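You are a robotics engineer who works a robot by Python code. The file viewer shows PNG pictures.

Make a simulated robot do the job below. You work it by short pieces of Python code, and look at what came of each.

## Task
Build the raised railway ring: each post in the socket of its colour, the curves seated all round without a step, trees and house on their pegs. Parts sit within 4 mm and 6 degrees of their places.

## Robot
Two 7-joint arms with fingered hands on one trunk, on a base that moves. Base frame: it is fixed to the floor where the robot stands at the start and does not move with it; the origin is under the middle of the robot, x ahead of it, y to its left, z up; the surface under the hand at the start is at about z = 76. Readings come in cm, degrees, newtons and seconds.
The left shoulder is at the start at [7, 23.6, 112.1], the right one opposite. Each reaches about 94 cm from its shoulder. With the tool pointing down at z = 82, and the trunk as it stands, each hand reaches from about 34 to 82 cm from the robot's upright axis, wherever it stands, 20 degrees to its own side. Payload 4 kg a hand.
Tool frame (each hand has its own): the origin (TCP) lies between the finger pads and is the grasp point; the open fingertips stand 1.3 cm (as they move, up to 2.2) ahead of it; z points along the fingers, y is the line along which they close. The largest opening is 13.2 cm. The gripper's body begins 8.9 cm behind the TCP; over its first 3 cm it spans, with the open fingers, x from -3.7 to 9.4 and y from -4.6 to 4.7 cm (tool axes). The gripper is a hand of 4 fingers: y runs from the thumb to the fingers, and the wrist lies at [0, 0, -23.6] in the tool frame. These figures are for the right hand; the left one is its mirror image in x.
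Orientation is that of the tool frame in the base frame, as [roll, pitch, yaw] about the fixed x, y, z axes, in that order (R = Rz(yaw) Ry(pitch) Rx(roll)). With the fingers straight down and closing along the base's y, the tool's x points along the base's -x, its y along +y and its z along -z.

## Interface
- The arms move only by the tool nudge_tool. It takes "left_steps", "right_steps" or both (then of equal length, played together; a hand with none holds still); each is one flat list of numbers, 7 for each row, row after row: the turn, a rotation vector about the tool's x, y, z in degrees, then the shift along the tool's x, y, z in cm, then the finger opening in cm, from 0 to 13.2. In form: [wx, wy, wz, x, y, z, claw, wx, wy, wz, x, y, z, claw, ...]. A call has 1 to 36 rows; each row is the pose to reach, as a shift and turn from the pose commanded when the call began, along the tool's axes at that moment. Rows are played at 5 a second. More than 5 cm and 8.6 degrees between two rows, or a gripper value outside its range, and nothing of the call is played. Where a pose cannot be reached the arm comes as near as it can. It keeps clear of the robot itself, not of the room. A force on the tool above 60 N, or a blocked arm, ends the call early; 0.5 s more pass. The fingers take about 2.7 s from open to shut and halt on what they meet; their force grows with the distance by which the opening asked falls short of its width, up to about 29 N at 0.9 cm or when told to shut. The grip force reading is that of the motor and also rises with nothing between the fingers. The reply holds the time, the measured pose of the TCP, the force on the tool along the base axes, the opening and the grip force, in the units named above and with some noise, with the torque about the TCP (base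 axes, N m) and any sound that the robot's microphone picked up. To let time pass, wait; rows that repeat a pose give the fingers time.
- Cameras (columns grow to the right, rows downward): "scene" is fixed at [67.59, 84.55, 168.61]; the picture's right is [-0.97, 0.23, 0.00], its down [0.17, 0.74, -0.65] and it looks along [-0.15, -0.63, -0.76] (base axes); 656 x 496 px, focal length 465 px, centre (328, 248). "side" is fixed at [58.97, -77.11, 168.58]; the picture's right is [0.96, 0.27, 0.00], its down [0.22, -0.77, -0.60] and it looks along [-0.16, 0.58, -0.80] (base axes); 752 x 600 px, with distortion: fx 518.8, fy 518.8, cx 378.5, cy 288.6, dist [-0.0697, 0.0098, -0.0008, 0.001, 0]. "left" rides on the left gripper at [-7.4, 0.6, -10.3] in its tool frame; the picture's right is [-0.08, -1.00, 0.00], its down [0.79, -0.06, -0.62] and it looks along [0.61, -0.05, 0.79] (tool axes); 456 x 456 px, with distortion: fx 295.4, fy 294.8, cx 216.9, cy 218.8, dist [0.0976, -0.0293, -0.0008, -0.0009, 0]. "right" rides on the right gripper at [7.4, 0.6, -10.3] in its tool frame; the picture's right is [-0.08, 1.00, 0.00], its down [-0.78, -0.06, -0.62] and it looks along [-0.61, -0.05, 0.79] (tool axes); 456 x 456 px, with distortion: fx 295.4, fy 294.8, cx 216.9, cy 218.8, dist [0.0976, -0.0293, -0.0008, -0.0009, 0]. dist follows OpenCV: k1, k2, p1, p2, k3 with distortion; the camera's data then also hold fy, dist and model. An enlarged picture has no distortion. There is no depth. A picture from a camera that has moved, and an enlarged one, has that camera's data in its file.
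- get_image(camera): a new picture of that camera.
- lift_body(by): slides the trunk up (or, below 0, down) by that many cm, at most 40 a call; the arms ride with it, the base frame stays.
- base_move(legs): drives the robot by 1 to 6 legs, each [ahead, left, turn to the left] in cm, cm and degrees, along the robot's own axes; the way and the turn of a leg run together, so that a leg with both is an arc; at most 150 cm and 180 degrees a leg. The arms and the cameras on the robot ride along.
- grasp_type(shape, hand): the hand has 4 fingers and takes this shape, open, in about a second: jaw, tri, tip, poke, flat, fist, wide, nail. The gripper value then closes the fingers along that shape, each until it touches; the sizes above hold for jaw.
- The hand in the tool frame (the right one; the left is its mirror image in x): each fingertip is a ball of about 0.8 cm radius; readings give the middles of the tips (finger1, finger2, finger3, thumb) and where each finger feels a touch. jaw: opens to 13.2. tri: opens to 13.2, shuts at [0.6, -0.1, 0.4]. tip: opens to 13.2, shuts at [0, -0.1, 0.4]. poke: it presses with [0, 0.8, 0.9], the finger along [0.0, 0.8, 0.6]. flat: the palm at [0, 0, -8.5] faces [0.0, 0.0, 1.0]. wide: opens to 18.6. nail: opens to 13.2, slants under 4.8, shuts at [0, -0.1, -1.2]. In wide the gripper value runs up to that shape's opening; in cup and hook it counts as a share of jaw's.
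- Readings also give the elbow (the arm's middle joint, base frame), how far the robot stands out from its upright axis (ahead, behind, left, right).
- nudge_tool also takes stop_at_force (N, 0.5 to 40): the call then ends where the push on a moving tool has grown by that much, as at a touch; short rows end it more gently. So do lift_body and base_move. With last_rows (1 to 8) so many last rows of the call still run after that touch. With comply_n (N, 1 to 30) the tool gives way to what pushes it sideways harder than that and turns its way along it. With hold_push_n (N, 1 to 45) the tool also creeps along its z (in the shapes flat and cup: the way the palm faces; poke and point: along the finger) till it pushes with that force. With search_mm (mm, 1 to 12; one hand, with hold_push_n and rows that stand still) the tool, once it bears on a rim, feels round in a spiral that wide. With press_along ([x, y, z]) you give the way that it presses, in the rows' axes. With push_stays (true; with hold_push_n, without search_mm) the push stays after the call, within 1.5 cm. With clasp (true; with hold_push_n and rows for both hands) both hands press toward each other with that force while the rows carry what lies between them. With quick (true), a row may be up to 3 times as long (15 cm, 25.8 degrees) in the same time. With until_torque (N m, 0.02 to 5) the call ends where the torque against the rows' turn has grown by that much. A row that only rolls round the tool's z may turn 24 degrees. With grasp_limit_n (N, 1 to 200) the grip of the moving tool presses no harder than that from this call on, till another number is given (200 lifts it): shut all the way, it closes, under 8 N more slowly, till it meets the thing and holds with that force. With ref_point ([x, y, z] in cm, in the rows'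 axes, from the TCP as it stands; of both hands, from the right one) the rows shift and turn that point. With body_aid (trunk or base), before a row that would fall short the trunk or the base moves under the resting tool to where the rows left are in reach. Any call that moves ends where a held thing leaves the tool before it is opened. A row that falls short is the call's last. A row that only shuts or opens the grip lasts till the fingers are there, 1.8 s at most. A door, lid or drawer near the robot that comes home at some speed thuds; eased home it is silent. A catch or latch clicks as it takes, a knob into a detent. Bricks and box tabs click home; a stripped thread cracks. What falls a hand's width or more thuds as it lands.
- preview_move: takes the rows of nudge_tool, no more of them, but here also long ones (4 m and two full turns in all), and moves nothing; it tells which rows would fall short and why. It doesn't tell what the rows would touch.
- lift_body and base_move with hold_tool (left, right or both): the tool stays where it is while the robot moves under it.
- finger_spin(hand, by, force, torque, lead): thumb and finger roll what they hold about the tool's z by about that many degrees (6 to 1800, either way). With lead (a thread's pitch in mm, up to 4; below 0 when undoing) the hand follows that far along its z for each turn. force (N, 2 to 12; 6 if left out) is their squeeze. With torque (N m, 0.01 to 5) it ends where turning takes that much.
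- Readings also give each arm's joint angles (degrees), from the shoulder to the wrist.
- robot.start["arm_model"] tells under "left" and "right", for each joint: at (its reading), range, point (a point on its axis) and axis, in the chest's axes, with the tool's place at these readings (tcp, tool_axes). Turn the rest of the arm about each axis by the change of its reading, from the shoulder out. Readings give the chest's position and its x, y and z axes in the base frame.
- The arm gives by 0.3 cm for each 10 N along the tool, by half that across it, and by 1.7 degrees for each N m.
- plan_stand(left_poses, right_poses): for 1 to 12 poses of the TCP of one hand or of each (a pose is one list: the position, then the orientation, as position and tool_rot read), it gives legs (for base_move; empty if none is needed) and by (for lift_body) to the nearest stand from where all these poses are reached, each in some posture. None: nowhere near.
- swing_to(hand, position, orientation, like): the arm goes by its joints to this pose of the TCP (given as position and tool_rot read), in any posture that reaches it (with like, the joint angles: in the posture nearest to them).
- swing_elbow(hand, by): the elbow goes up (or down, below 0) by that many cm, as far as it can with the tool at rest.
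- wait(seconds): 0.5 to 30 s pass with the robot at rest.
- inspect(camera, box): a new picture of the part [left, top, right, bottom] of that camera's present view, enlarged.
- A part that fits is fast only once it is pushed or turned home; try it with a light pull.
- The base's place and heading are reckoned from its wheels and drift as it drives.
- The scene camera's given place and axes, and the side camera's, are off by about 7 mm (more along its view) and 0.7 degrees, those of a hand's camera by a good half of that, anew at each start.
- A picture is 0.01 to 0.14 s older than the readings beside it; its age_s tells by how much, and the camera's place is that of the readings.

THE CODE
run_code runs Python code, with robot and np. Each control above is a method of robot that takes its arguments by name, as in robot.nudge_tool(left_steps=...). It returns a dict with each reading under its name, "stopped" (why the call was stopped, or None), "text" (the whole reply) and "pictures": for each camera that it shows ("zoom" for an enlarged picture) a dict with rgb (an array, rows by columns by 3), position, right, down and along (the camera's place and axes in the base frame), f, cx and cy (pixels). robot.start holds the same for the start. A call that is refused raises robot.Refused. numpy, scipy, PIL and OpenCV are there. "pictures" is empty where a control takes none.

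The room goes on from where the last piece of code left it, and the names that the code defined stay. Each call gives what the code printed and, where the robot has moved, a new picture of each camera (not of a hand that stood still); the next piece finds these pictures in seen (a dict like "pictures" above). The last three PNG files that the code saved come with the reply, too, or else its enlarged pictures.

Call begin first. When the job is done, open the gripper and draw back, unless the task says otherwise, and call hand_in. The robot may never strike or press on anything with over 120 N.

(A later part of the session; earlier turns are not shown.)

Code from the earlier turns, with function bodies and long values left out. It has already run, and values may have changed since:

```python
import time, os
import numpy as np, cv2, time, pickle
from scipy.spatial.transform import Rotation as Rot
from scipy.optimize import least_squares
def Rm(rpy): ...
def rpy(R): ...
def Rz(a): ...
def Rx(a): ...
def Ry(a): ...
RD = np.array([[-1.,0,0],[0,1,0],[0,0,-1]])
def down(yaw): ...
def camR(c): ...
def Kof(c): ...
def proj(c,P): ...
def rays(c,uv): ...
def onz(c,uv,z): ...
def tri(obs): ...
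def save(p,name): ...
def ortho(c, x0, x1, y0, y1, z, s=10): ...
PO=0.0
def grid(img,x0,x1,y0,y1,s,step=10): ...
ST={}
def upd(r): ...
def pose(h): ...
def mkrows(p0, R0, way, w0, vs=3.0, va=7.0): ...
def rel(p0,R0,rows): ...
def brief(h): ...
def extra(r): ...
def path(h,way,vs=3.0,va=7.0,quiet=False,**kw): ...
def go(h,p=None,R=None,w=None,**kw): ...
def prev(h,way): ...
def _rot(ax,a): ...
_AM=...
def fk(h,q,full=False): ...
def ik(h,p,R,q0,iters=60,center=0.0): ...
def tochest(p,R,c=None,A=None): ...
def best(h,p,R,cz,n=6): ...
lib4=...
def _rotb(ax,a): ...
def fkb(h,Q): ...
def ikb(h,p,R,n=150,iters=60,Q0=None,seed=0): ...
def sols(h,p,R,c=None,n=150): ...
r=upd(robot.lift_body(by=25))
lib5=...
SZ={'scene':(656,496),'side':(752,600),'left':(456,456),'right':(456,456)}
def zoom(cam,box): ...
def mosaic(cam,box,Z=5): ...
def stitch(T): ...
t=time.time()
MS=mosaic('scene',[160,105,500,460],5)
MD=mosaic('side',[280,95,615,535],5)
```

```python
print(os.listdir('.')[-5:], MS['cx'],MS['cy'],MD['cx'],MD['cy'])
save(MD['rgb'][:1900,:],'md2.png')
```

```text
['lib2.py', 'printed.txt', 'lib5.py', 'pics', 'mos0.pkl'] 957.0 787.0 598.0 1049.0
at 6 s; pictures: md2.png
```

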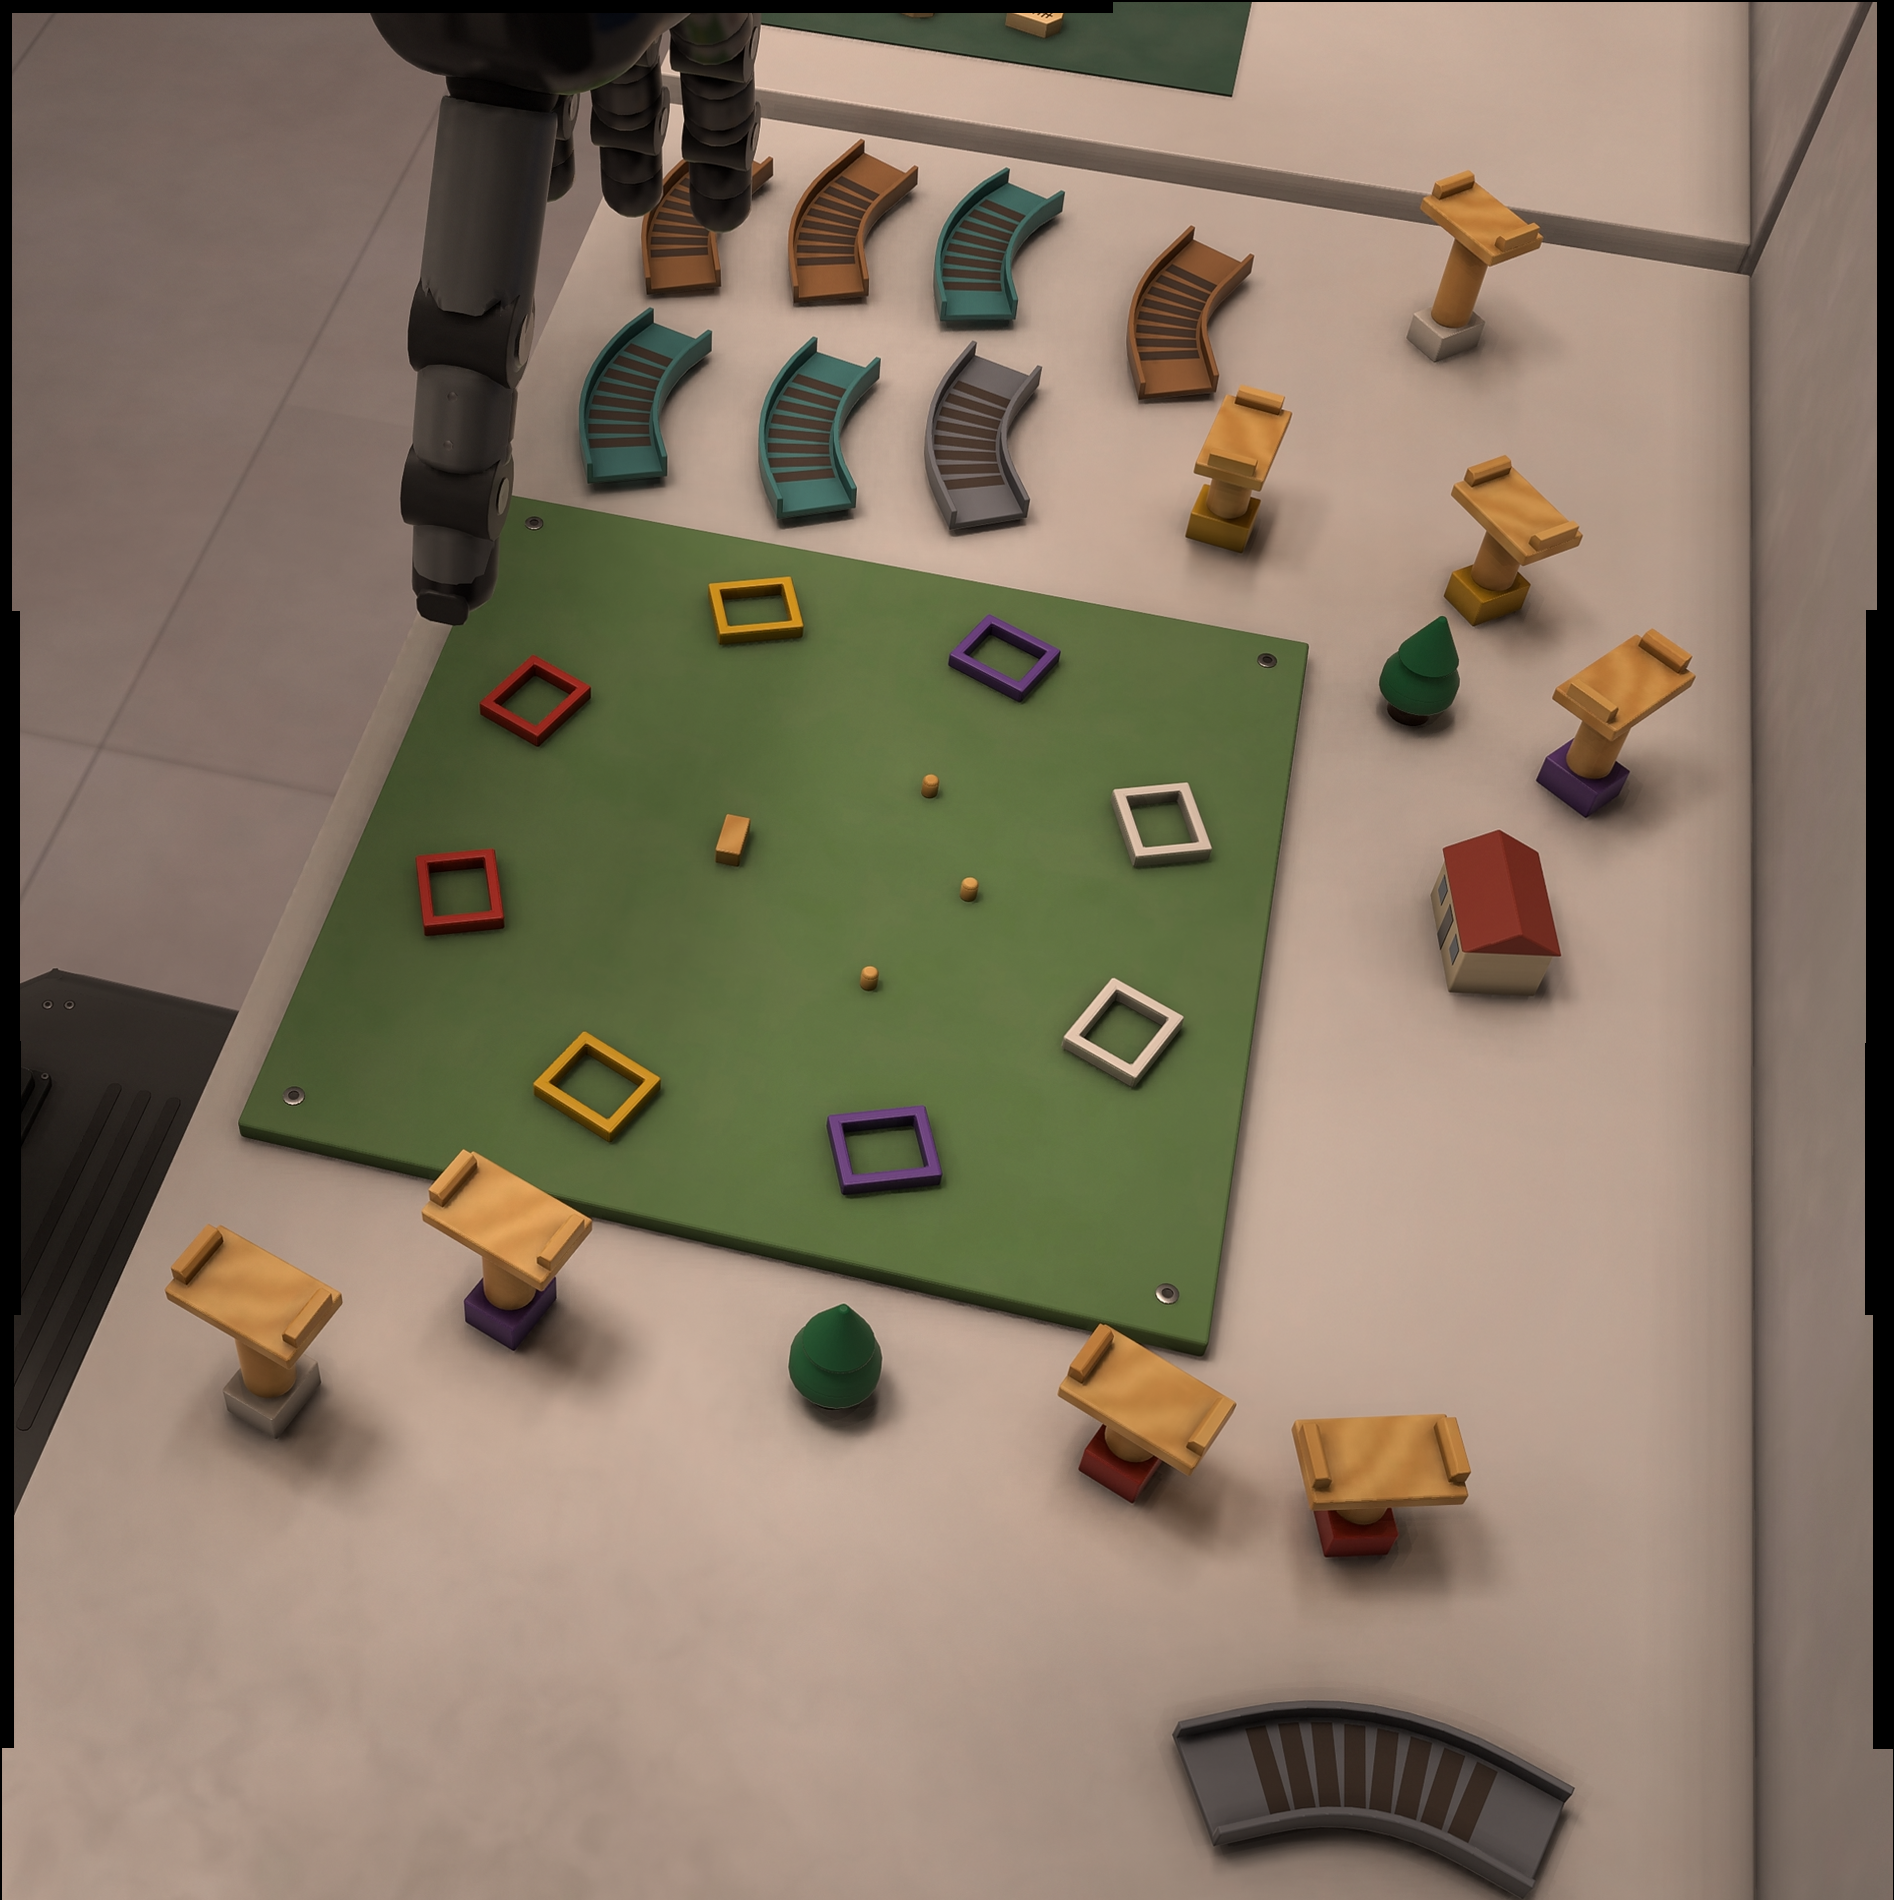

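```python
r=go('left',[50,30,112],down(0))
Q,M=sols('right',[52,-28,112],down(0)); Q=Q[Q[:,0]>60]; print(Q[0])
r=upd(robot.swing_to(hand='right',position=[52,-28,112],orientation=rpy(down(0)).tolist(),like=Q[0].tolist())); print(extra(r)); print(brief('right'))
```

```text
! None ["left joints allow a turn about the tool's z of: [50.0, -290.0]"]
left p=[ 49.86  29.94 112.11] rot=[-179.9    0.1  180. ] F=[-0.1  0.4  0.7] M=[ 0.   -0.01  0.  ] w=13.16 g=0.0 q=[ 130   47 -133  111  -69   20 -122]
[ 125.22   43.16 -129.49  106.04  -69.83   20.18   57.7 ]
[]
right p=[ 52.06 -27.91 112.09] rot=[180.    0.  179.9] F=[ 0.1 -0.1  0. ] M=[0.01 0.02 0.01] w=13.21 g=0.1 q=[ 123   45 -126  106  -73   19   58]
at 16 s; pictures: scene, right, left, side
```

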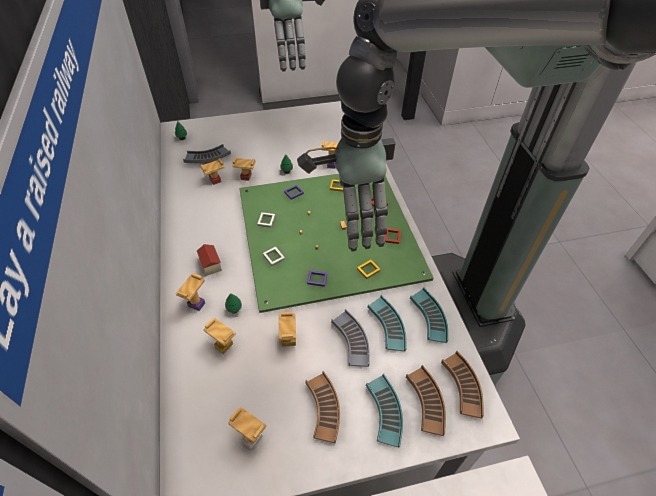

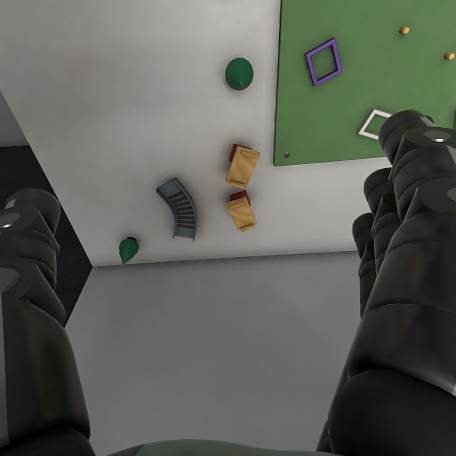

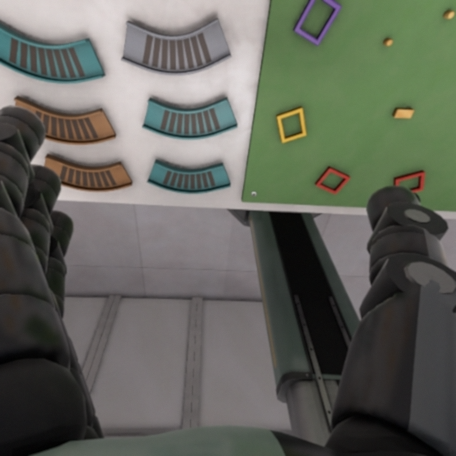

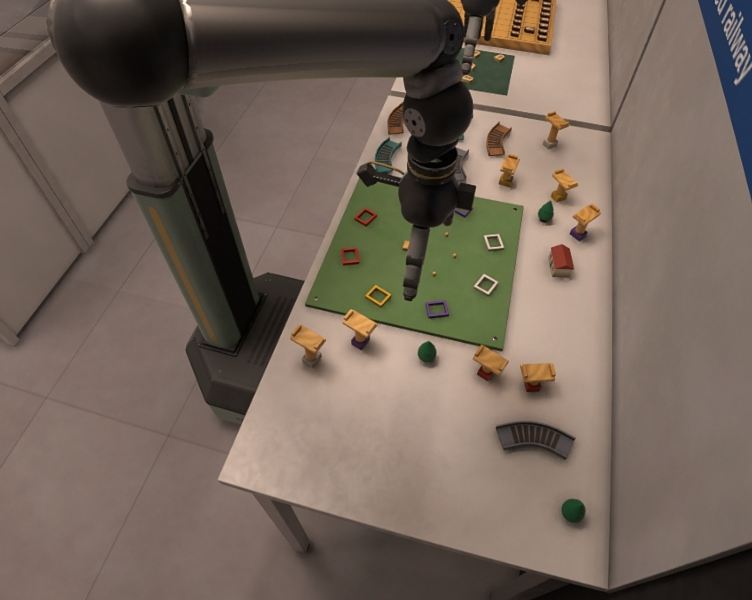

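```python
lib6 = r'''
def extra(r):
    keys=('time','left_','right_','trunk travel','robot x','stands out','chest ','left joints allow','right joints allow')
    return [l for l in r['text'].split('\n') if not l.startswith(keys)]
def settle(): return upd(robot.wait(seconds=0.5))
def snap(h,box=(40,0,400,260),Z=2.5):
    settle()
    m=mosaic(h,box,Z); m['tool']=pose(h); m['q']=list(ST[h+'_joint angles']); return m
def small(m,w=700):
    a=m['rgb'] if isinstance(m,dict) else m
    return cv2.resize(a,(w,int(a.shape[0]*w/a.shape[1])),interpolation=cv2.INTER_AREA)
def sheet(L,w=500,cols=3):
    L=[small(a,w) for a in L]; H=max(a.shape[0] for a in L); rows=(len(L)+cols-1)//cols
    S=np.zeros((rows*H,cols*w,3),np.uint8)
    for i,a in enumerate(L): S[(i//cols)*H:(i//cols)*H+a.shape[0],(i%cols)*w:(i%cols+1)*w]=a
    return S
'''
open('lib6.py','w').write(lib6); exec(lib6)
V=[([42,-8,101],down(0)),([48,-12,101],down(90)),([58,-6,101],down(170)),([56,-8,101],Rz(170)@Ry(-20)@RD),([50,2,101],down(-80)),([48,-6,101],Rz(0)@Ry(25)@RD)]
print(prev('right',[(p,R,None) for p,R in V[:4]]))
for p,R in V:
    Q,M=sols('right',p,R); print(p,R[:,2],M[:1],Q[:1].round())
```

```text
every row is in reach
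right fingertips at the last pose, as now bent (base frame): [[56.6, -15.7, 99.7], [54.5, -15.3, 100.4], [52.3, -15.0, 101.2], [57.1, -0.7, 100.5]]
[42, -8, 101] [ 0.  0. -1.] [24.57] [[ 109.   19. -122.  119.  -59.    4.   95.]]
[48, -12, 101] [ 0.  0. -1.] [15.75] [[ 102.   27. -115.  108.  -68.    4.  -10.]]
[58, -6, 101] [ 0.  0. -1.] [20.46] [[ 103.   10. -121.   80.  -64.   17.  -99.]]
[56, -8, 101] [-0.34  0.06 -0.94] [16.18] [[ 101.    4. -131.   62.  -67.   47. -113.]]
[50, 2, 101] [ 0.  0. -1.] [8.67] [[  97.    6. -108.   89.  -73.    7.  163.]]
[48, -6, 101] [-0.42  0.   -0.91] [18.46] [[ 104.    5. -129.   78.  -65.   44.   70.]]
at 16 s; pictures: scene, side
```

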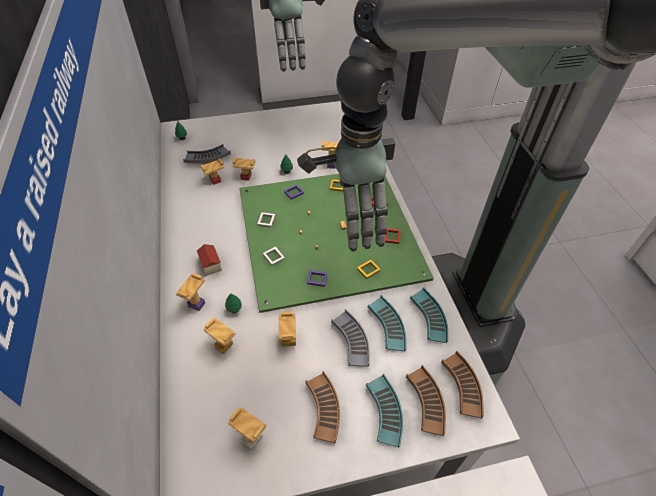

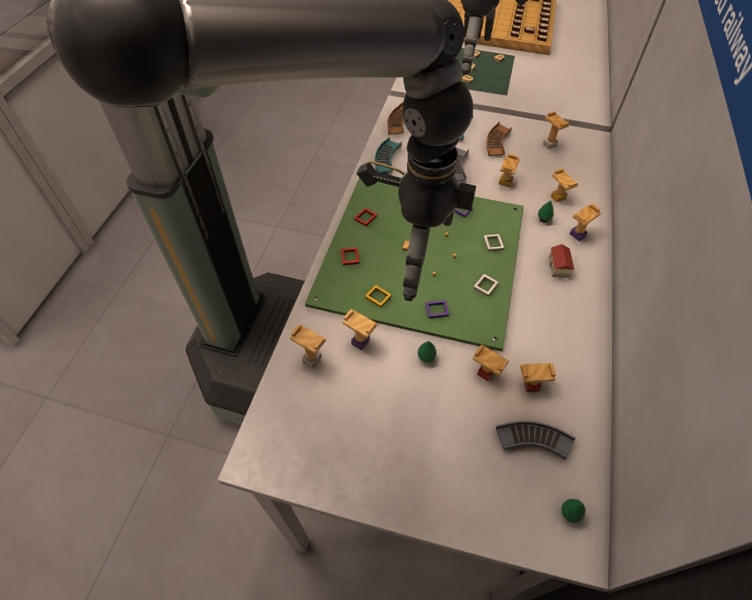

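```python
V=[([50,4,101],down(-80)),([42,-8,101],down(0)),([46,-4,103],Ry(25)@RD),([48,-12,101],down(90)),([58,-6,101],down(170)),([56,-6,103],Rz(170)@Ry(20)@RD)]
CR=[]
r=go('right',[50,-10,106],down(0))
for p,R in V:
    r=go('right',p,R)
    CR.append(snap('right'))
r=go('right',[52,-12,106],down(90))
r=go('right',[50,-34,110],down(90))
save(sheet(CR),'sh.png')
```

```text
right p=[ 49.88 -10.05 105.94] rot=[180.    0.  179.8] F=[0.5 0.1 0.3] M=[ 0.03 -0.01  0.01] w=13.21 g=0.1 q=[ 111   23 -118  107  -66   13   82]
right p=[ 50.    3.9 100.9] rot=[-179.8   -0.1  100.4] F=[-0.8 -0.2  0. ] M=[0.   0.02 0.02] w=13.21 g=0.0 q=[  96    4 -107   87  -74    7  164]
right p=[ 41.85  -8.09 101.11] rot=[-180.     0.3  179.8] F=[-0.5 -0.3  0. ] M=[-0.03  0.    0.01] w=13.21 g=0.0 q=[ 106   21 -117  119  -65    2   95]
right p=[ 46.34  -3.93 102.76] rot=[-179.8  -25.1 -179.9] F=[ 0.7 -0.2 -0.5] M=[ 0.02  0.03 -0.02] w=13.21 g=0.1 q=[ 102    7 -119   82  -73   40   71]
right p=[ 47.78 -12.3  101.34] rot=[179.9   0.3 -90.1] F=[ 0.2 -0.5  0.2] M=[-0.01 -0.01  0.03] w=13.21 g=0.0 q=[ 112   23 -128  112  -56    9   -6]
right p=[ 57.91  -5.88 100.82] rot=[179.8  -0.1  -9.9] F=[-0.4 -0.2  0.1] M=[0.   0.02 0.03] w=13.21 g=0.0 q=[ 107    8 -127   83  -57   20  -95]
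right p=[ 56.1   -6.05 103.09] rot=[-179.9  -20.2  -10. ] F=[-0.6 -0.4  0.7] M=[-0.02 -0.01  0.02] w=13.21 g=0.0 q=[ 112   10 -126  105  -58   -7  -78]
right p=[ 51.92 -11.94 105.94] rot=[179.9   0.2 -90.1] F=[0.2 0.  0.2] M=[-0.01 -0.01 -0.02] w=13.21 g=0.1 q=[ 108   26 -114  102  -71   12  -15]
right p=[ 50.23 -33.88 109.97] rot=[179.9   0.1 -90. ] F=[-0.7 -0.7  0.5] M=[0.01 0.   0.01] w=13.21 g=0.0 q=[ 120   55 -123  108  -77   14  -41]
at 41 s; pictures: scene, right, side, sh.png
```

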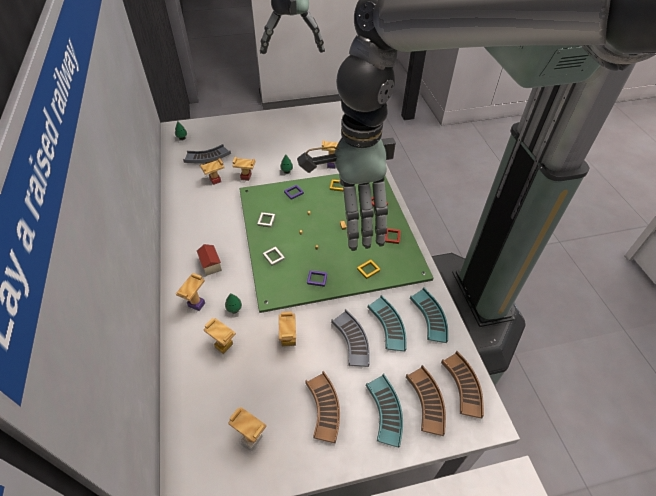

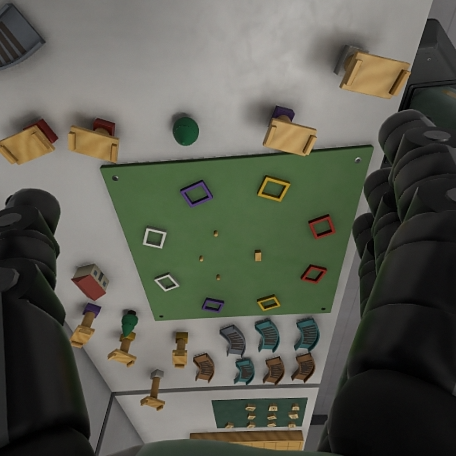

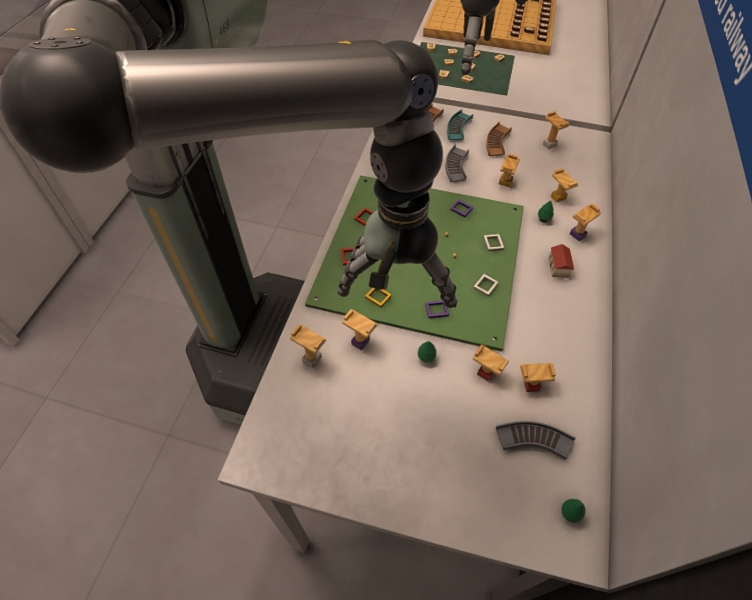

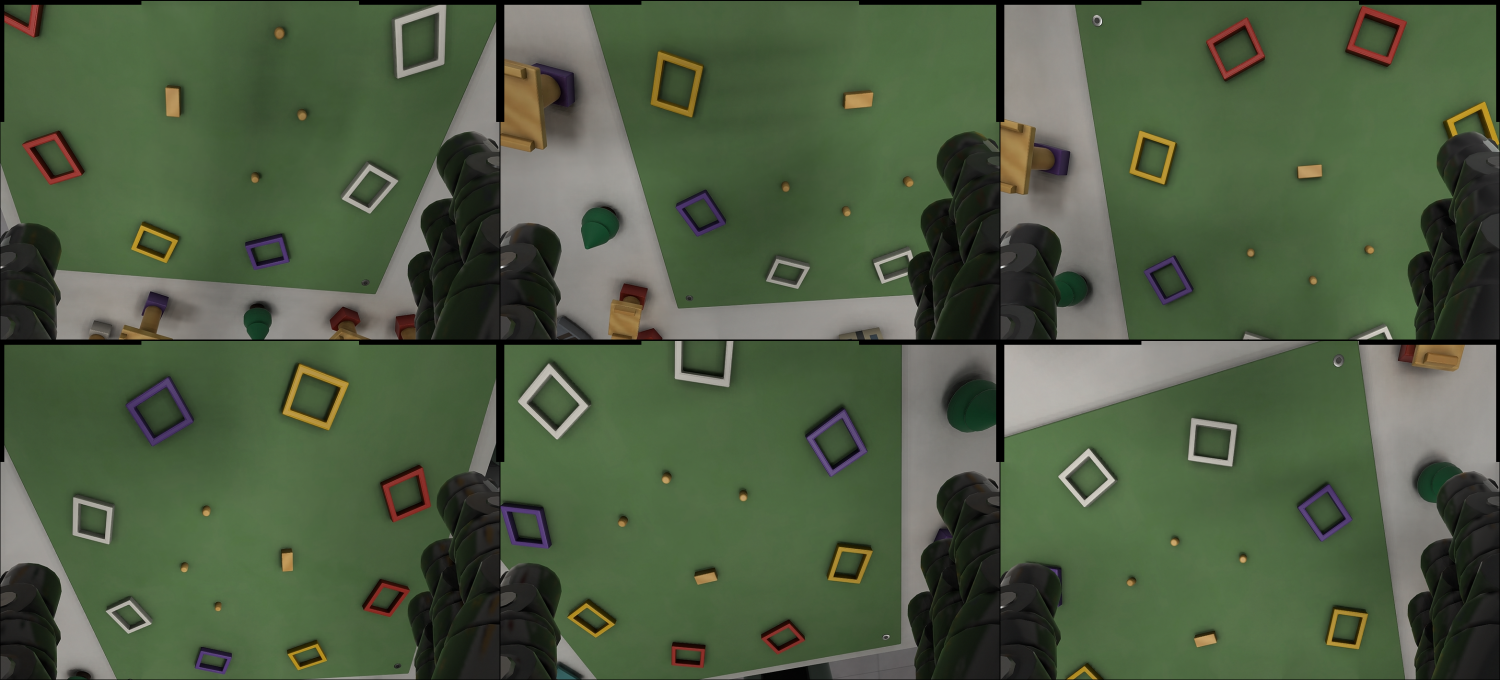

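```python
V=[([50,0,101],down(260)),([42,10,101],down(180)),([46,6,103],Rz(180)@Ry(-25)@RD),([48,14,101],down(90)),([58,8,101],down(10)),([56,8,103],Rz(10)@Ry(-20)@RD)]
CL=[]
r=go('left',[50,20,108],down(90))
r=go('left',[50,12,106],down(180))
for p,R in V:
    r=go('left',p,R)
    CL.append(snap('left',box=(40,0,400,260)))
r=go('left',[52,14,106],down(90))
r=go('left',[50,36,110],down(90))
save(sheet(CL),'sh.png')
pickle.dump((CR,CL),open('cal.pkl','wb'))
```

```text
left p=[ 50.04  20.06 107.98] rot=[-180.     0.2  -89.7] F=[-0.6 -0.2  1.1] M=[ 0.    0.03 -0.01] w=13.16 g=0.0 q=[ 115   38 -119  111  -70   13  -19]
left p=[ 50.12  11.82 106.  ] rot=[180.    0.2  -0.2] F=[-0.3  0.6  0.6] M=[ 0.    0.03 -0.02] w=13.16 g=0.0 q=[ 109   26 -115  107  -70   12   79]
left p=[ 49.99  -0.08 101.04] rot=[179.9  -0.3  79.9] F=[ 0.   0.5 -0.6] M=[ 0.01 -0.01 -0.02] w=13.16 g=0.0 q=[  98    9 -108   93  -73    6  164]
left p=[ 41.95  10.26 101.02] rot=[179.6  -0.2   0.2] F=[-1.  -0.5 -0.5] M=[ 0.03 -0.02  0.  ] w=13.16 g=0.0 q=[ 106   26 -118  121  -64    1   92]
left p=[ 45.97   5.85 102.91] rot=[-179.8   25.2   -0.3] F=[-0.4 -0.2  0.7] M=[0.01 0.   0.01] w=13.16 g=0.0 q=[ 104   10 -121   85  -71   40   71]
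left p=[ 48.22  14.24 100.98] rot=[-179.9   -0.4  -90.2] F=[ 1.1  0.1 -0.2] M=[ 0.04 -0.01  0.  ] w=13.16 g=0.1 q=[ 111   27 -127  111  -58    8   -9]
left p=[ 57.85   7.75 101.15] rot=[ 179.7    0.1 -170. ] F=[ 0.  -0.8  0. ] M=[-0.02  0.01 -0.01] w=13.16 g=0.1 q=[ 107   11 -128   85  -57   19  -96]
left p=[ 56.05   8.14 102.97] rot=[-179.5   19.9 -169.9] F=[ 0.2 -0.3 -0.8] M=[ 0.   -0.03  0.02] w=13.16 g=0.0 q=[ 112   14 -127  107  -57   -8  -80]
left p=[ 52.12  14.11 105.98] rot=[180.    0.4 -90.1] F=[0.3 0.  0. ] M=[ 0.02  0.05 -0.03] w=13.16 g=0.1 q=[ 109   28 -115  103  -71   12  -17]
left p=[ 49.65  35.88 110.04] rot=[-180.    -0.2  -90. ] F=[-0.4  0.2  0.4] M=[0.01 0.   0.  ] w=13.16 g=0.0 q=[ 121   58 -124  107  -78   13  -44]
at 70 s; pictures: scene, left, side, sh.png
```

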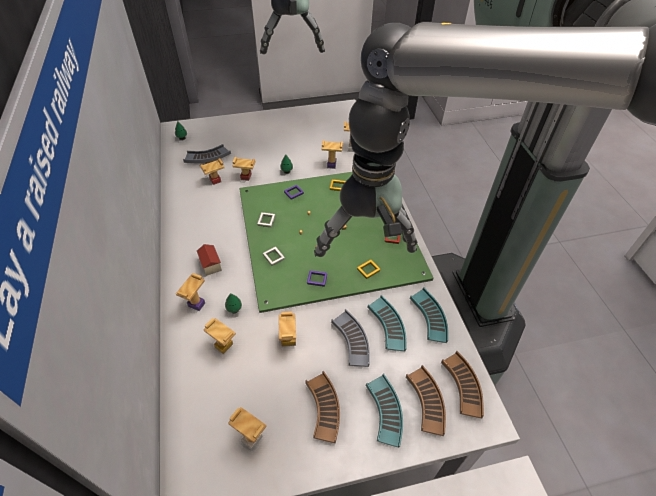

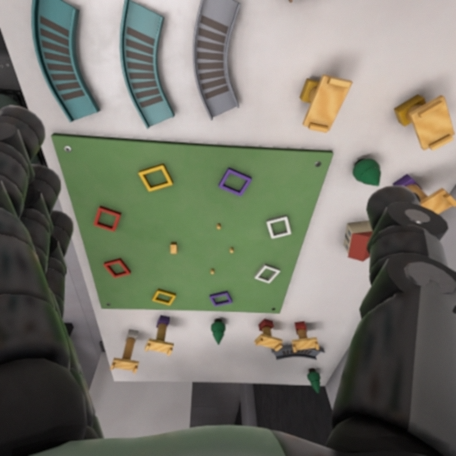

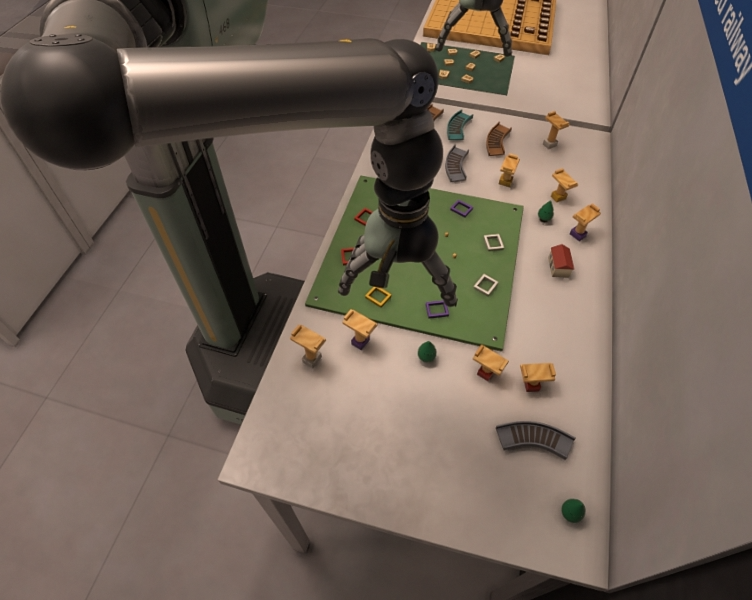

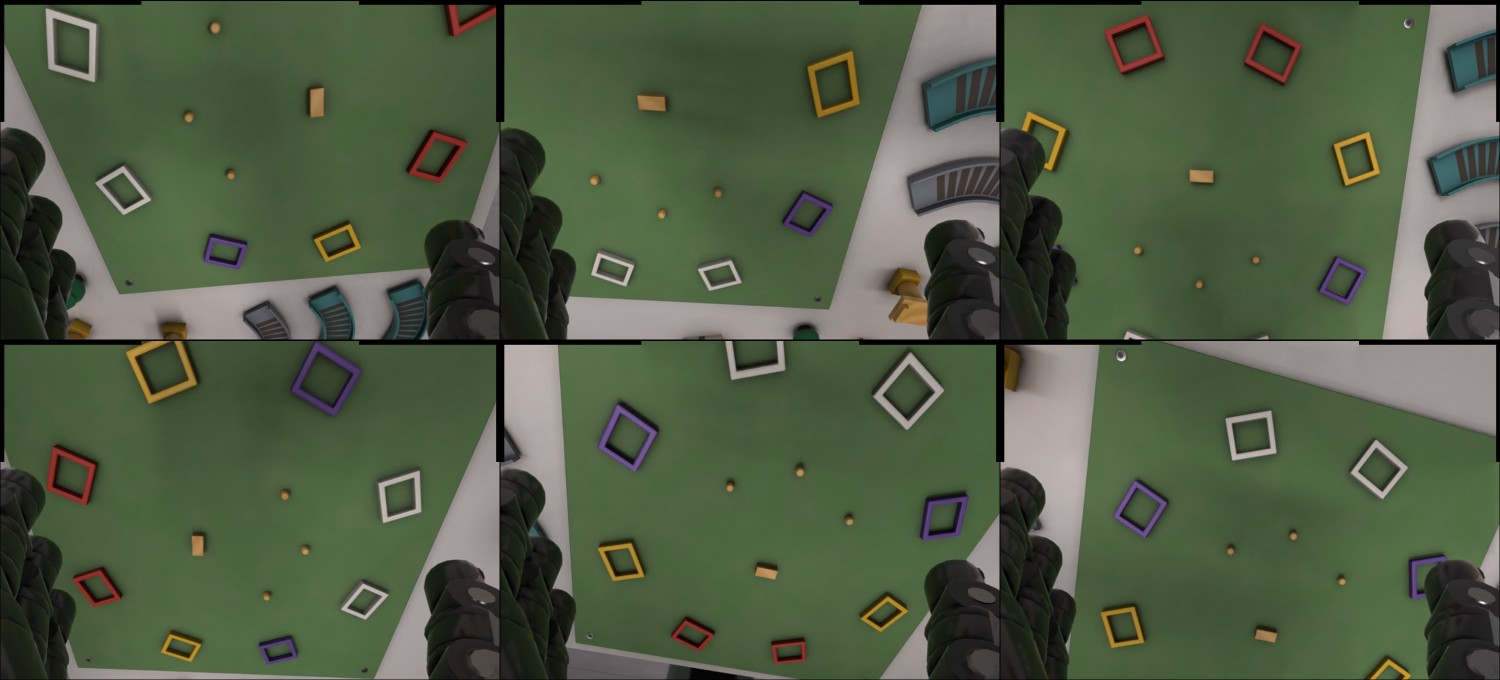

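```python
lib7 = r'''
PO=0.5
class Mesh:
    def __init__(s): s.V=[]; s.F=[]; s.tag=[]; s.L=[]; s.n=0
    def add(s,V,F,tag=''):
        s.V.append(np.asarray(V,float))
        for f in F: s.F.append([i+s.n for i in f]); s.tag.append(tag)
        s.n+=len(V); return s
    def line(s,V,closed=True):
        n=len(V); s.V.append(np.asarray(V,float))
        for i in range(n if closed else n-1): s.L.append((s.n+i,s.n+(i+1)%n))
        s.n+=n; return s
    def verts(s): return np.concatenate(s.V)
    def merge(s,o,R=None,t=None):
        V=o.verts()
        if R is not None: V=V@R.T
        if t is not None: V=V+t
        s.V.append(V); s.F+=[[i+s.n for i in f] for f in o.F]; s.tag+=o.tag; s.L+=[(a+s.n,b+s.n) for a,b in o.L]; s.n+=len(V); return s
    def loft(s,rings,caps=True,tag='',loop=False):
        m=len(rings[0]); k=len(rings); F=[]
        for j in range(k if loop else k-1):
            j2=(j+1)%k
            for i in range(m): F.append([j*m+i,j*m+(i+1)%m,j2*m+(i+1)%m,j2*m+i])
        if caps and not loop: F+=[list(range(m))[::-1],[(k-1)*m+i for i in range(m)]]
        return s.add(np.concatenate(rings),F,tag)
def rect(a,b,z,cx=0,cy=0): return np.array([[cx-a/2,cy-b/2,z],[cx+a/2,cy-b/2,z],[cx+a/2,cy+b/2,z],[cx-a/2,cy+b/2,z]])
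def circ(r,z,cx=0,cy=0,n=24):
    a=np.arange(n)*2*np.pi/n; return np.c_[cx+r*np.cos(a),cy+r*np.sin(a),np.full(n,z)]
def topo(M):
    E={}
    for fi,f in enumerate(M.F):
        for i in range(len(f)):
            a,b=f[i],f[(i+1)%len(f)]; E.setdefault((min(a,b),max(a,b)),[]).append(fi)
    T=np.array([[f[0],f[i],f[i+1]] for f in M.F for i in range(1,len(f)-1)]) if M.F else np.zeros((0,3),int)
    return E,T
def occluded(o,P,V,T,eps=0.06):
    if len(T)==0 or len(P)==0: return np.zeros(len(P),bool)
    a=V[T[:,0]]; e1=V[T[:,1]]-a; e2=V[T[:,2]]-a; tv=o-a
    N=np.cross(e2,e1); U=np.cross(e2,tv); Q=np.cross(tv,e1); tn=(e2*Q).sum(1)
    D=P-o; Ld=np.linalg.norm(D,axis=1); D=D/Ld[:,None]
    det=D@N.T; det[np.abs(det)<1e-12]=1e-12
    u=(D@U.T)/det; v=(D@Q.T)/det; t=tn/det
    return ((u>1e-6)&(v>1e-6)&(u+v<1-1e-6)&(t>0)&(t<Ld[:,None]-eps)).any(1)
def samples(M,c,step=0.3,occ=None,skip=(),silonly=False):
    V=M.verts(); E,T=topo(M); o=np.asarray(c['position'],float)
    N=np.array([np.cross(V[f[2]]-V[f[0]],V[f[-1]]-V[f[1]]) if len(f)==4 else np.cross(V[f],np.roll(V[f],-1,0)).sum(0) for f in M.F]).reshape(-1,3)
    N/=np.maximum(1e-12,np.linalg.norm(N,axis=1,keepdims=True))
    fr=np.array([(o-V[f].mean(0))@n>0 for f,n in zip(M.F,N)])
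    use=list(M.L)
    for (a,b),fs in E.items():
        if M.tag[fs[0]] in skip: continue
        if len(fs)==2:
            k=int(fr[fs[0]])+int(fr[fs[1]])
            if k==1 or (k==2 and not silonly and N[fs[0]]@N[fs[1]]<0.8): use.append((a,b))
    A=[];B=[];Tt=[]
    for a,b in use:
        L=np.linalg.norm(V[a]-V[b])
        if L<1e-6: continue
        n=max(1,int(L/step))
        for i in range(n): A.append(a);B.append(b);Tt.append((i+.5)/n if n<3 else (0.15+(L-0.3)*(i+.5)/n)/L)
    A=np.array(A);B=np.array(B);Tt=np.array(Tt)
    P=V[A]*(1-Tt[:,None])+V[B]*Tt[:,None]
    ok=((P-o)@camR(c)[2])>2
    uv=proj(c,P); H,W=c['rgb'].shape[:2]
    ok&=(uv[:,0]>14)&(uv[:,0]<W-14)&(uv[:,1]>14)&(uv[:,1]<H-14)
    if 'mask' in c:
        ii=np.clip(uv.astype(int),0,[W-1,H-1]); ok&=c['mask'][ii[:,1],ii[:,0]]
    A,B,Tt,P=A[ok],B[ok],Tt[ok],P[ok]
    ok=~occluded(o,P,V,T)
    if occ is not None: ok&=~occluded(o,P,occ.verts(),topo(occ)[1])
    return A[ok],B[ok],Tt[ok]
def feat(c):
    if 'feat' not in c:
        a=np.asarray(c['rgb'],np.float32); c['feat']=cv2.GaussianBlur(np.sqrt(a+4)*12,(0,0),0.8)
    return c['feat']
def measure(c,V,S,rng_px,thr=1.5):
    A,B,Tt=S
    if len(A)==0: return (A,B,Tt),np.zeros((0,2)),np.zeros((0,2))
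    P=V[A]*(1-Tt[:,None])+V[B]*Tt[:,None]; d=V[B]-V[A]; d/=np.linalg.norm(d,axis=1,keepdims=True)
    uv=proj(c,P); tg=proj(c,P+0.01*d)-uv; tg/=np.linalg.norm(tg,axis=1,keepdims=True); nn=np.c_[-tg[:,1],tg[:,0]]
    s=np.arange(-rng_px-1,rng_px+1.01,0.5); F=feat(c); pr=0
    for k in(-2,0,2):
        q=uv[:,None]+s[None,:,None]*nn[:,None]+k*tg[:,None]-PO
        pr=pr+cv2.remap(F,q[...,0].astype(np.float32),q[...,1].astype(np.float32),cv2.INTER_CUBIC)/3
    g=np.linalg.norm(pr[:,2:]-pr[:,:-2],axis=2); s2=s[1:-1]
    pk=np.zeros_like(g,bool); pk[:,1:-1]=(g[:,1:-1]>=g[:,2:])&(g[:,1:-1]>g[:,:-2])
    sc=np.where(pk&(g>thr),np.sqrt(g)*np.exp(-.5*(s2/(0.7*rng_px))**2),0)
    j=np.clip(sc.argmax(1),1,len(s2)-2); ii=np.arange(len(j)); ok=sc.max(1)>0
    den=g[ii,j-1]-2*g[ii,j]+g[ii,j+1]; off=s2[j]+0.25*(g[ii,j-1]-g[ii,j+1])/np.where(np.abs(den)<1e-9,-1e-9,den)
    return (A[ok],B[ok],Tt[ok]),(uv+off[:,None]*nn)[ok],nn[ok]
def fit(build,x0,views,camf=None,ranges=(0.5,0.3,0.15,0.1),step=0.3,prior=None,occ=None,skip=(),silonly=False,verb=True,minpx=2.5):
    # build(x)->Mesh ; camf(x,i)->camera ; ranges in cm
    x=np.array(x0,float); camf=camf or (lambda x,i:views[i])
    for v in views: feat(v)
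    for rg in ranges:
        M=build(x); V=M.verts(); D=[]
        for i in range(len(views)):
            c=camf(x,i); S=samples(M,c,step,occ[i] if isinstance(occ,list) else occ,skip,silonly)
            dist=np.median(np.linalg.norm(V[S[0]]-c['position'],axis=1)) if len(S[0]) else 50
            D.append(measure(c,V,S,max(minpx,rg*c['f']/dist))+(len(S[0]),c['f']/dist))
        def res(x,split=False):
            V=build(x).verts(); o=[]
            for i,((A,B,Tt),m,nn,n0,ppc) in enumerate(D):
                o.append(((proj(camf(x,i),V[A]*(1-Tt[:,None])+V[B]*Tt[:,None])-m)*nn).sum(1)/ppc*10/0.3 if len(A) else np.zeros(0))
            if split: return o
            return np.concatenate(o)
        w=np.ones(len(res(x)))
        for it in range(3):
            r0=res(x); k=max(1.0,rg*10/0.3*(0.6,0.35,0.25)[it]); w=1/np.sqrt(1+(r0/k)**2)
            f=lambda y:np.r_[res(y)*w,prior(y) if prior else []]
            f0=f(x); J=np.array([(f(x+1e-4*e)-f0)/1e-4 for e in np.eye(len(x))]).T
            x=x-np.linalg.solve(J.T@J+1e-3*np.eye(len(x)),J.T@f0)
    o=res(x,True)
    fit.info=[(len(a),d[3],round(float(np.median(np.abs(a))*.3),2) if len(a) else 0) for a,d in zip(o,D)]
    fit.sd=np.sqrt(np.diag(np.linalg.inv(J.T@J+1e-3*np.eye(len(x)))))
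    if verb: print('  fit (found, sampled, median mm):',fit.info)
    return x
def overlay(c,M,occ=None,pad=40,w=None,col=(255,0,255),skip=(),step=0.12):
    V=M.verts(); A,B,Tt=samples(M,c,step,occ,skip); uv=proj(c,V[A]*(1-Tt[:,None])+V[B]*Tt[:,None])
    im=np.asarray(c['rgb']).astype(np.uint8)
    if len(uv)==0: return im
    x0,y0=np.maximum(0,uv.min(0)-pad).astype(int); x1,y1=(uv.max(0)+pad).astype(int)
    im=im[y0:y1,x0:x1].copy(); k=1.0
    if w: k=w/max(im.shape[:2]); im=cv2.resize(im,None,fx=k,fy=k,interpolation=cv2.INTER_CUBIC if k>1 else cv2.INTER_AREA)
    for u,v in ((uv-[x0,y0])*k-PO): cv2.circle(im,(int(round(u*8)),int(round(v*8))),5,col,-1,cv2.LINE_AA,3)
    return im
def tile(L,cols=3):
    H=max(a.shape[0] for a in L); W=max(a.shape[1] for a in L); cols=min(cols,len(L)); rows=(len(L)+cols-1)//cols
    S=np.zeros((rows*H,cols*W,3),np.uint8)
    for i,a in enumerate(L): S[(i//cols)*H:(i//cols)*H+a.shape[0],(i%cols)*W:(i%cols)*W+a.shape[1]]=a
    return S
def corr(c,d):
    R=camR(c); R2=Rot.from_rotvec(np.radians(d[:3])).as_matrix()@R
    o=dict(c); o.update(position=np.asarray(c['position'],float)+R.T@np.asarray(d[3:6]),right=R2[0],down=R2[1],along=R2[2]); return o
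'''
open('lib7.py','w').write(lib7); exec(lib7)
# coarse: peg tops from the hand views (contact sheet coordinates)
sR=CR[0]['rgb'].shape[1]/500
pegR={'L':[(279,33),(409,181),(370,250),(218,266),(122,181),(131,242)],'M':[(302,114),(347,211),(314,281),(184,227),(166,137),(174,202)],'R':[(255,177),(286,187),(251,253),(206,170),(243,155),(243,218)]}
PG={}
for k,v in pegR.items():
    P,e=tri([(c,np.array(u)*sR) for c,u in zip(CR,v)]); PG[k]=P; print(k,P,np.round(e,1))
for k,a,b in(('L',(901,778),(931,780)),('M',(821,703),(970,883)),('R',(861,606),(869,972)),('NL',(1435,912),(534,523)),('FL',(647,1056),(1267,660)),('FR',(550,501),(1167,1293)),('NR',(1203,406),(293,1096))):
    print(k,tri([(MS,np.array(a)),(MD,np.array(b))]))
```

```text
L [52.53  8.25 77.15] [12.9  4.2  6.8  5.   7.3  8.2]
M [55.63  2.21 77.17] [11.   4.4  6.3  5.8  6.7  9. ]
R [52.11 -4.45 77.17] [10.   5.   7.4  6.1  6.6  8. ]
L (array([52.29,  7.93, 77.96]), [4.601312508944144, 4.892188205430008])
M (array([55.3 ,  1.92, 78.03]), [4.25445784405311, 4.814857787328683])
R (array([51.82, -4.63, 78.08]), [3.6423288758657457, 4.38819114719552])
NL (array([28.16, 21.56, 76.84]), [5.305440300635995, 4.880415176975857])
FL (array([67.29, 21.43, 77.19]), [8.884982282632523, 8.326355809106403])
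FR (array([ 67.38, -17.61,  77.48]), [3.9584137817425984, 5.516374403458945])
NR (array([ 28.32, -17.56,  77.02]), [0.8207665298945956, 1.100335967147825])
at 70 s; pictures: none, as the robot has not moved
```

```python
sL=CL[0]['rgb'].shape[1]/500
pegL={'R':[(215,28),(95,180),(138,251),(266,255),(349,179),(342,240)],'M':[(189,117),(162,214),(199,284),(305,210),(300,131),(293,195)],'L':[(231,174),(218,192),(256,259),(285,155),(230,147),(231,210)]}
fx={'L':((901,778),(931,780)),'M':((821,703),(970,883)),'R':((861,606),(869,972)),'NL':((1435,912),(534,523)),'FL':((647,1056),(1267,660)),'FR':((550,501),(1167,1293)),'NR':((1203,406),(293,1096))}
def res0(x):
    cR,cL,cS,cD=x[:24].reshape(4,6); bx,by,bz,ba,hs,zp=x[24:30]; pg=x[30:36].reshape(3,2)
    P={k:np.r_[pg[i],zp] for i,k in enumerate('LMR')}
    for k,(a,b) in dict(NL=(-1,1),FL=(1,1),FR=(1,-1),NR=(-1,-1)).items(): P[k]=Rz(ba)@[a*hs,b*hs,0]+[bx,by,bz]
    o=[]
    for k in'LMR':
        for c,u in zip(CR,pegR[k]): o+=list((proj(corr(c,cR),P[k])[0]-np.array(u)*sR)/3)
        for c,u in zip(CL,pegL[k]): o+=list((proj(corr(c,cL),P[k])[0]-np.array(u)*sL)/3)
    for k,(a,b) in fx.items(): o+=list(proj(corr(MS,cS),P[k])[0]-a)+list(proj(corr(MD,cD),P[k])[0]-b)
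    return np.r_[o,x[:24]/0.7,(zp-bz-0.95)*10]
s=least_squares(res0,np.r_[np.zeros(24),48,2,76.5,0,19.5,77.3,52.5,8.2,55.6,2.2,52.1,-4.4]); print(s.x[:24].reshape(4,6),s.x[24:],np.std(s.fun))
def board(b):
    bx,by,bz,ba,Rr,oa,ob,ia,ib,hs,half,th=b[:12]; pg=np.reshape(b[12:18],(3,2)); pr,ph,hx,hy,ha,hb,hh=b[18:25]
    M=Mesh(); M.loft([rect(2*half,2*half,-th),rect(2*half,2*half,0)],tag='plate')
    so=Mesh().loft([rect(oa,ob,0.001),rect(oa,ob,hs),rect(ia,ib,hs),rect(ia,ib,0.001)],loop=True,tag='sock')
    for k in range(8):
        a=22.5+45*k; M.merge(so,Rz(a),Rz(a)@[Rr,0,0])
    for p in pg: M.loft([circ(pr,0.001,*p,n=16),circ(pr,ph,*p,n=16)],tag='peg')
    M.loft([rect(ha,hb,0.001,hx,hy),rect(ha,hb,hh,hx,hy)],tag='hpeg')
    return Mesh().merge(M,Rz(ba),np.array([bx,by,bz]))
bx,by,bz,ba=s.x[24:28]
b0=np.r_[bx,by,bz,ba,17,3.9,4.7,2.7,3.5,0.8,21.5,1.0,(s.x[30:36].reshape(3,2)-[bx,by]).ravel(),0.45,0.95,-4.5,0,1.2,2.4,0.95]
C0=s.x[:24].reshape(4,6)
save(tile([overlay(corr(MS,C0[2]),board(b0),w=900),overlay(corr(CR[3],C0[0]),board(b0),w=900)]),'sh.png')
```

```text
[[-0.05  0.01  0.43  0.42  0.18  0.05]
 [ 0.13 -0.62 -0.5  -0.42  0.12 -0.17]
 [-0.02 -0.06  0.94  0.06  0.43  0.44]
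 [ 0.11 -0.09  0.15  0.13  0.09 -0.55]] [47.95  2.1  76.69  0.51 19.59 77.55 52.39  8.18 55.47  2.19 52.01 -4.41] 0.445481742243346
at 70 s; pictures: sh.png
```

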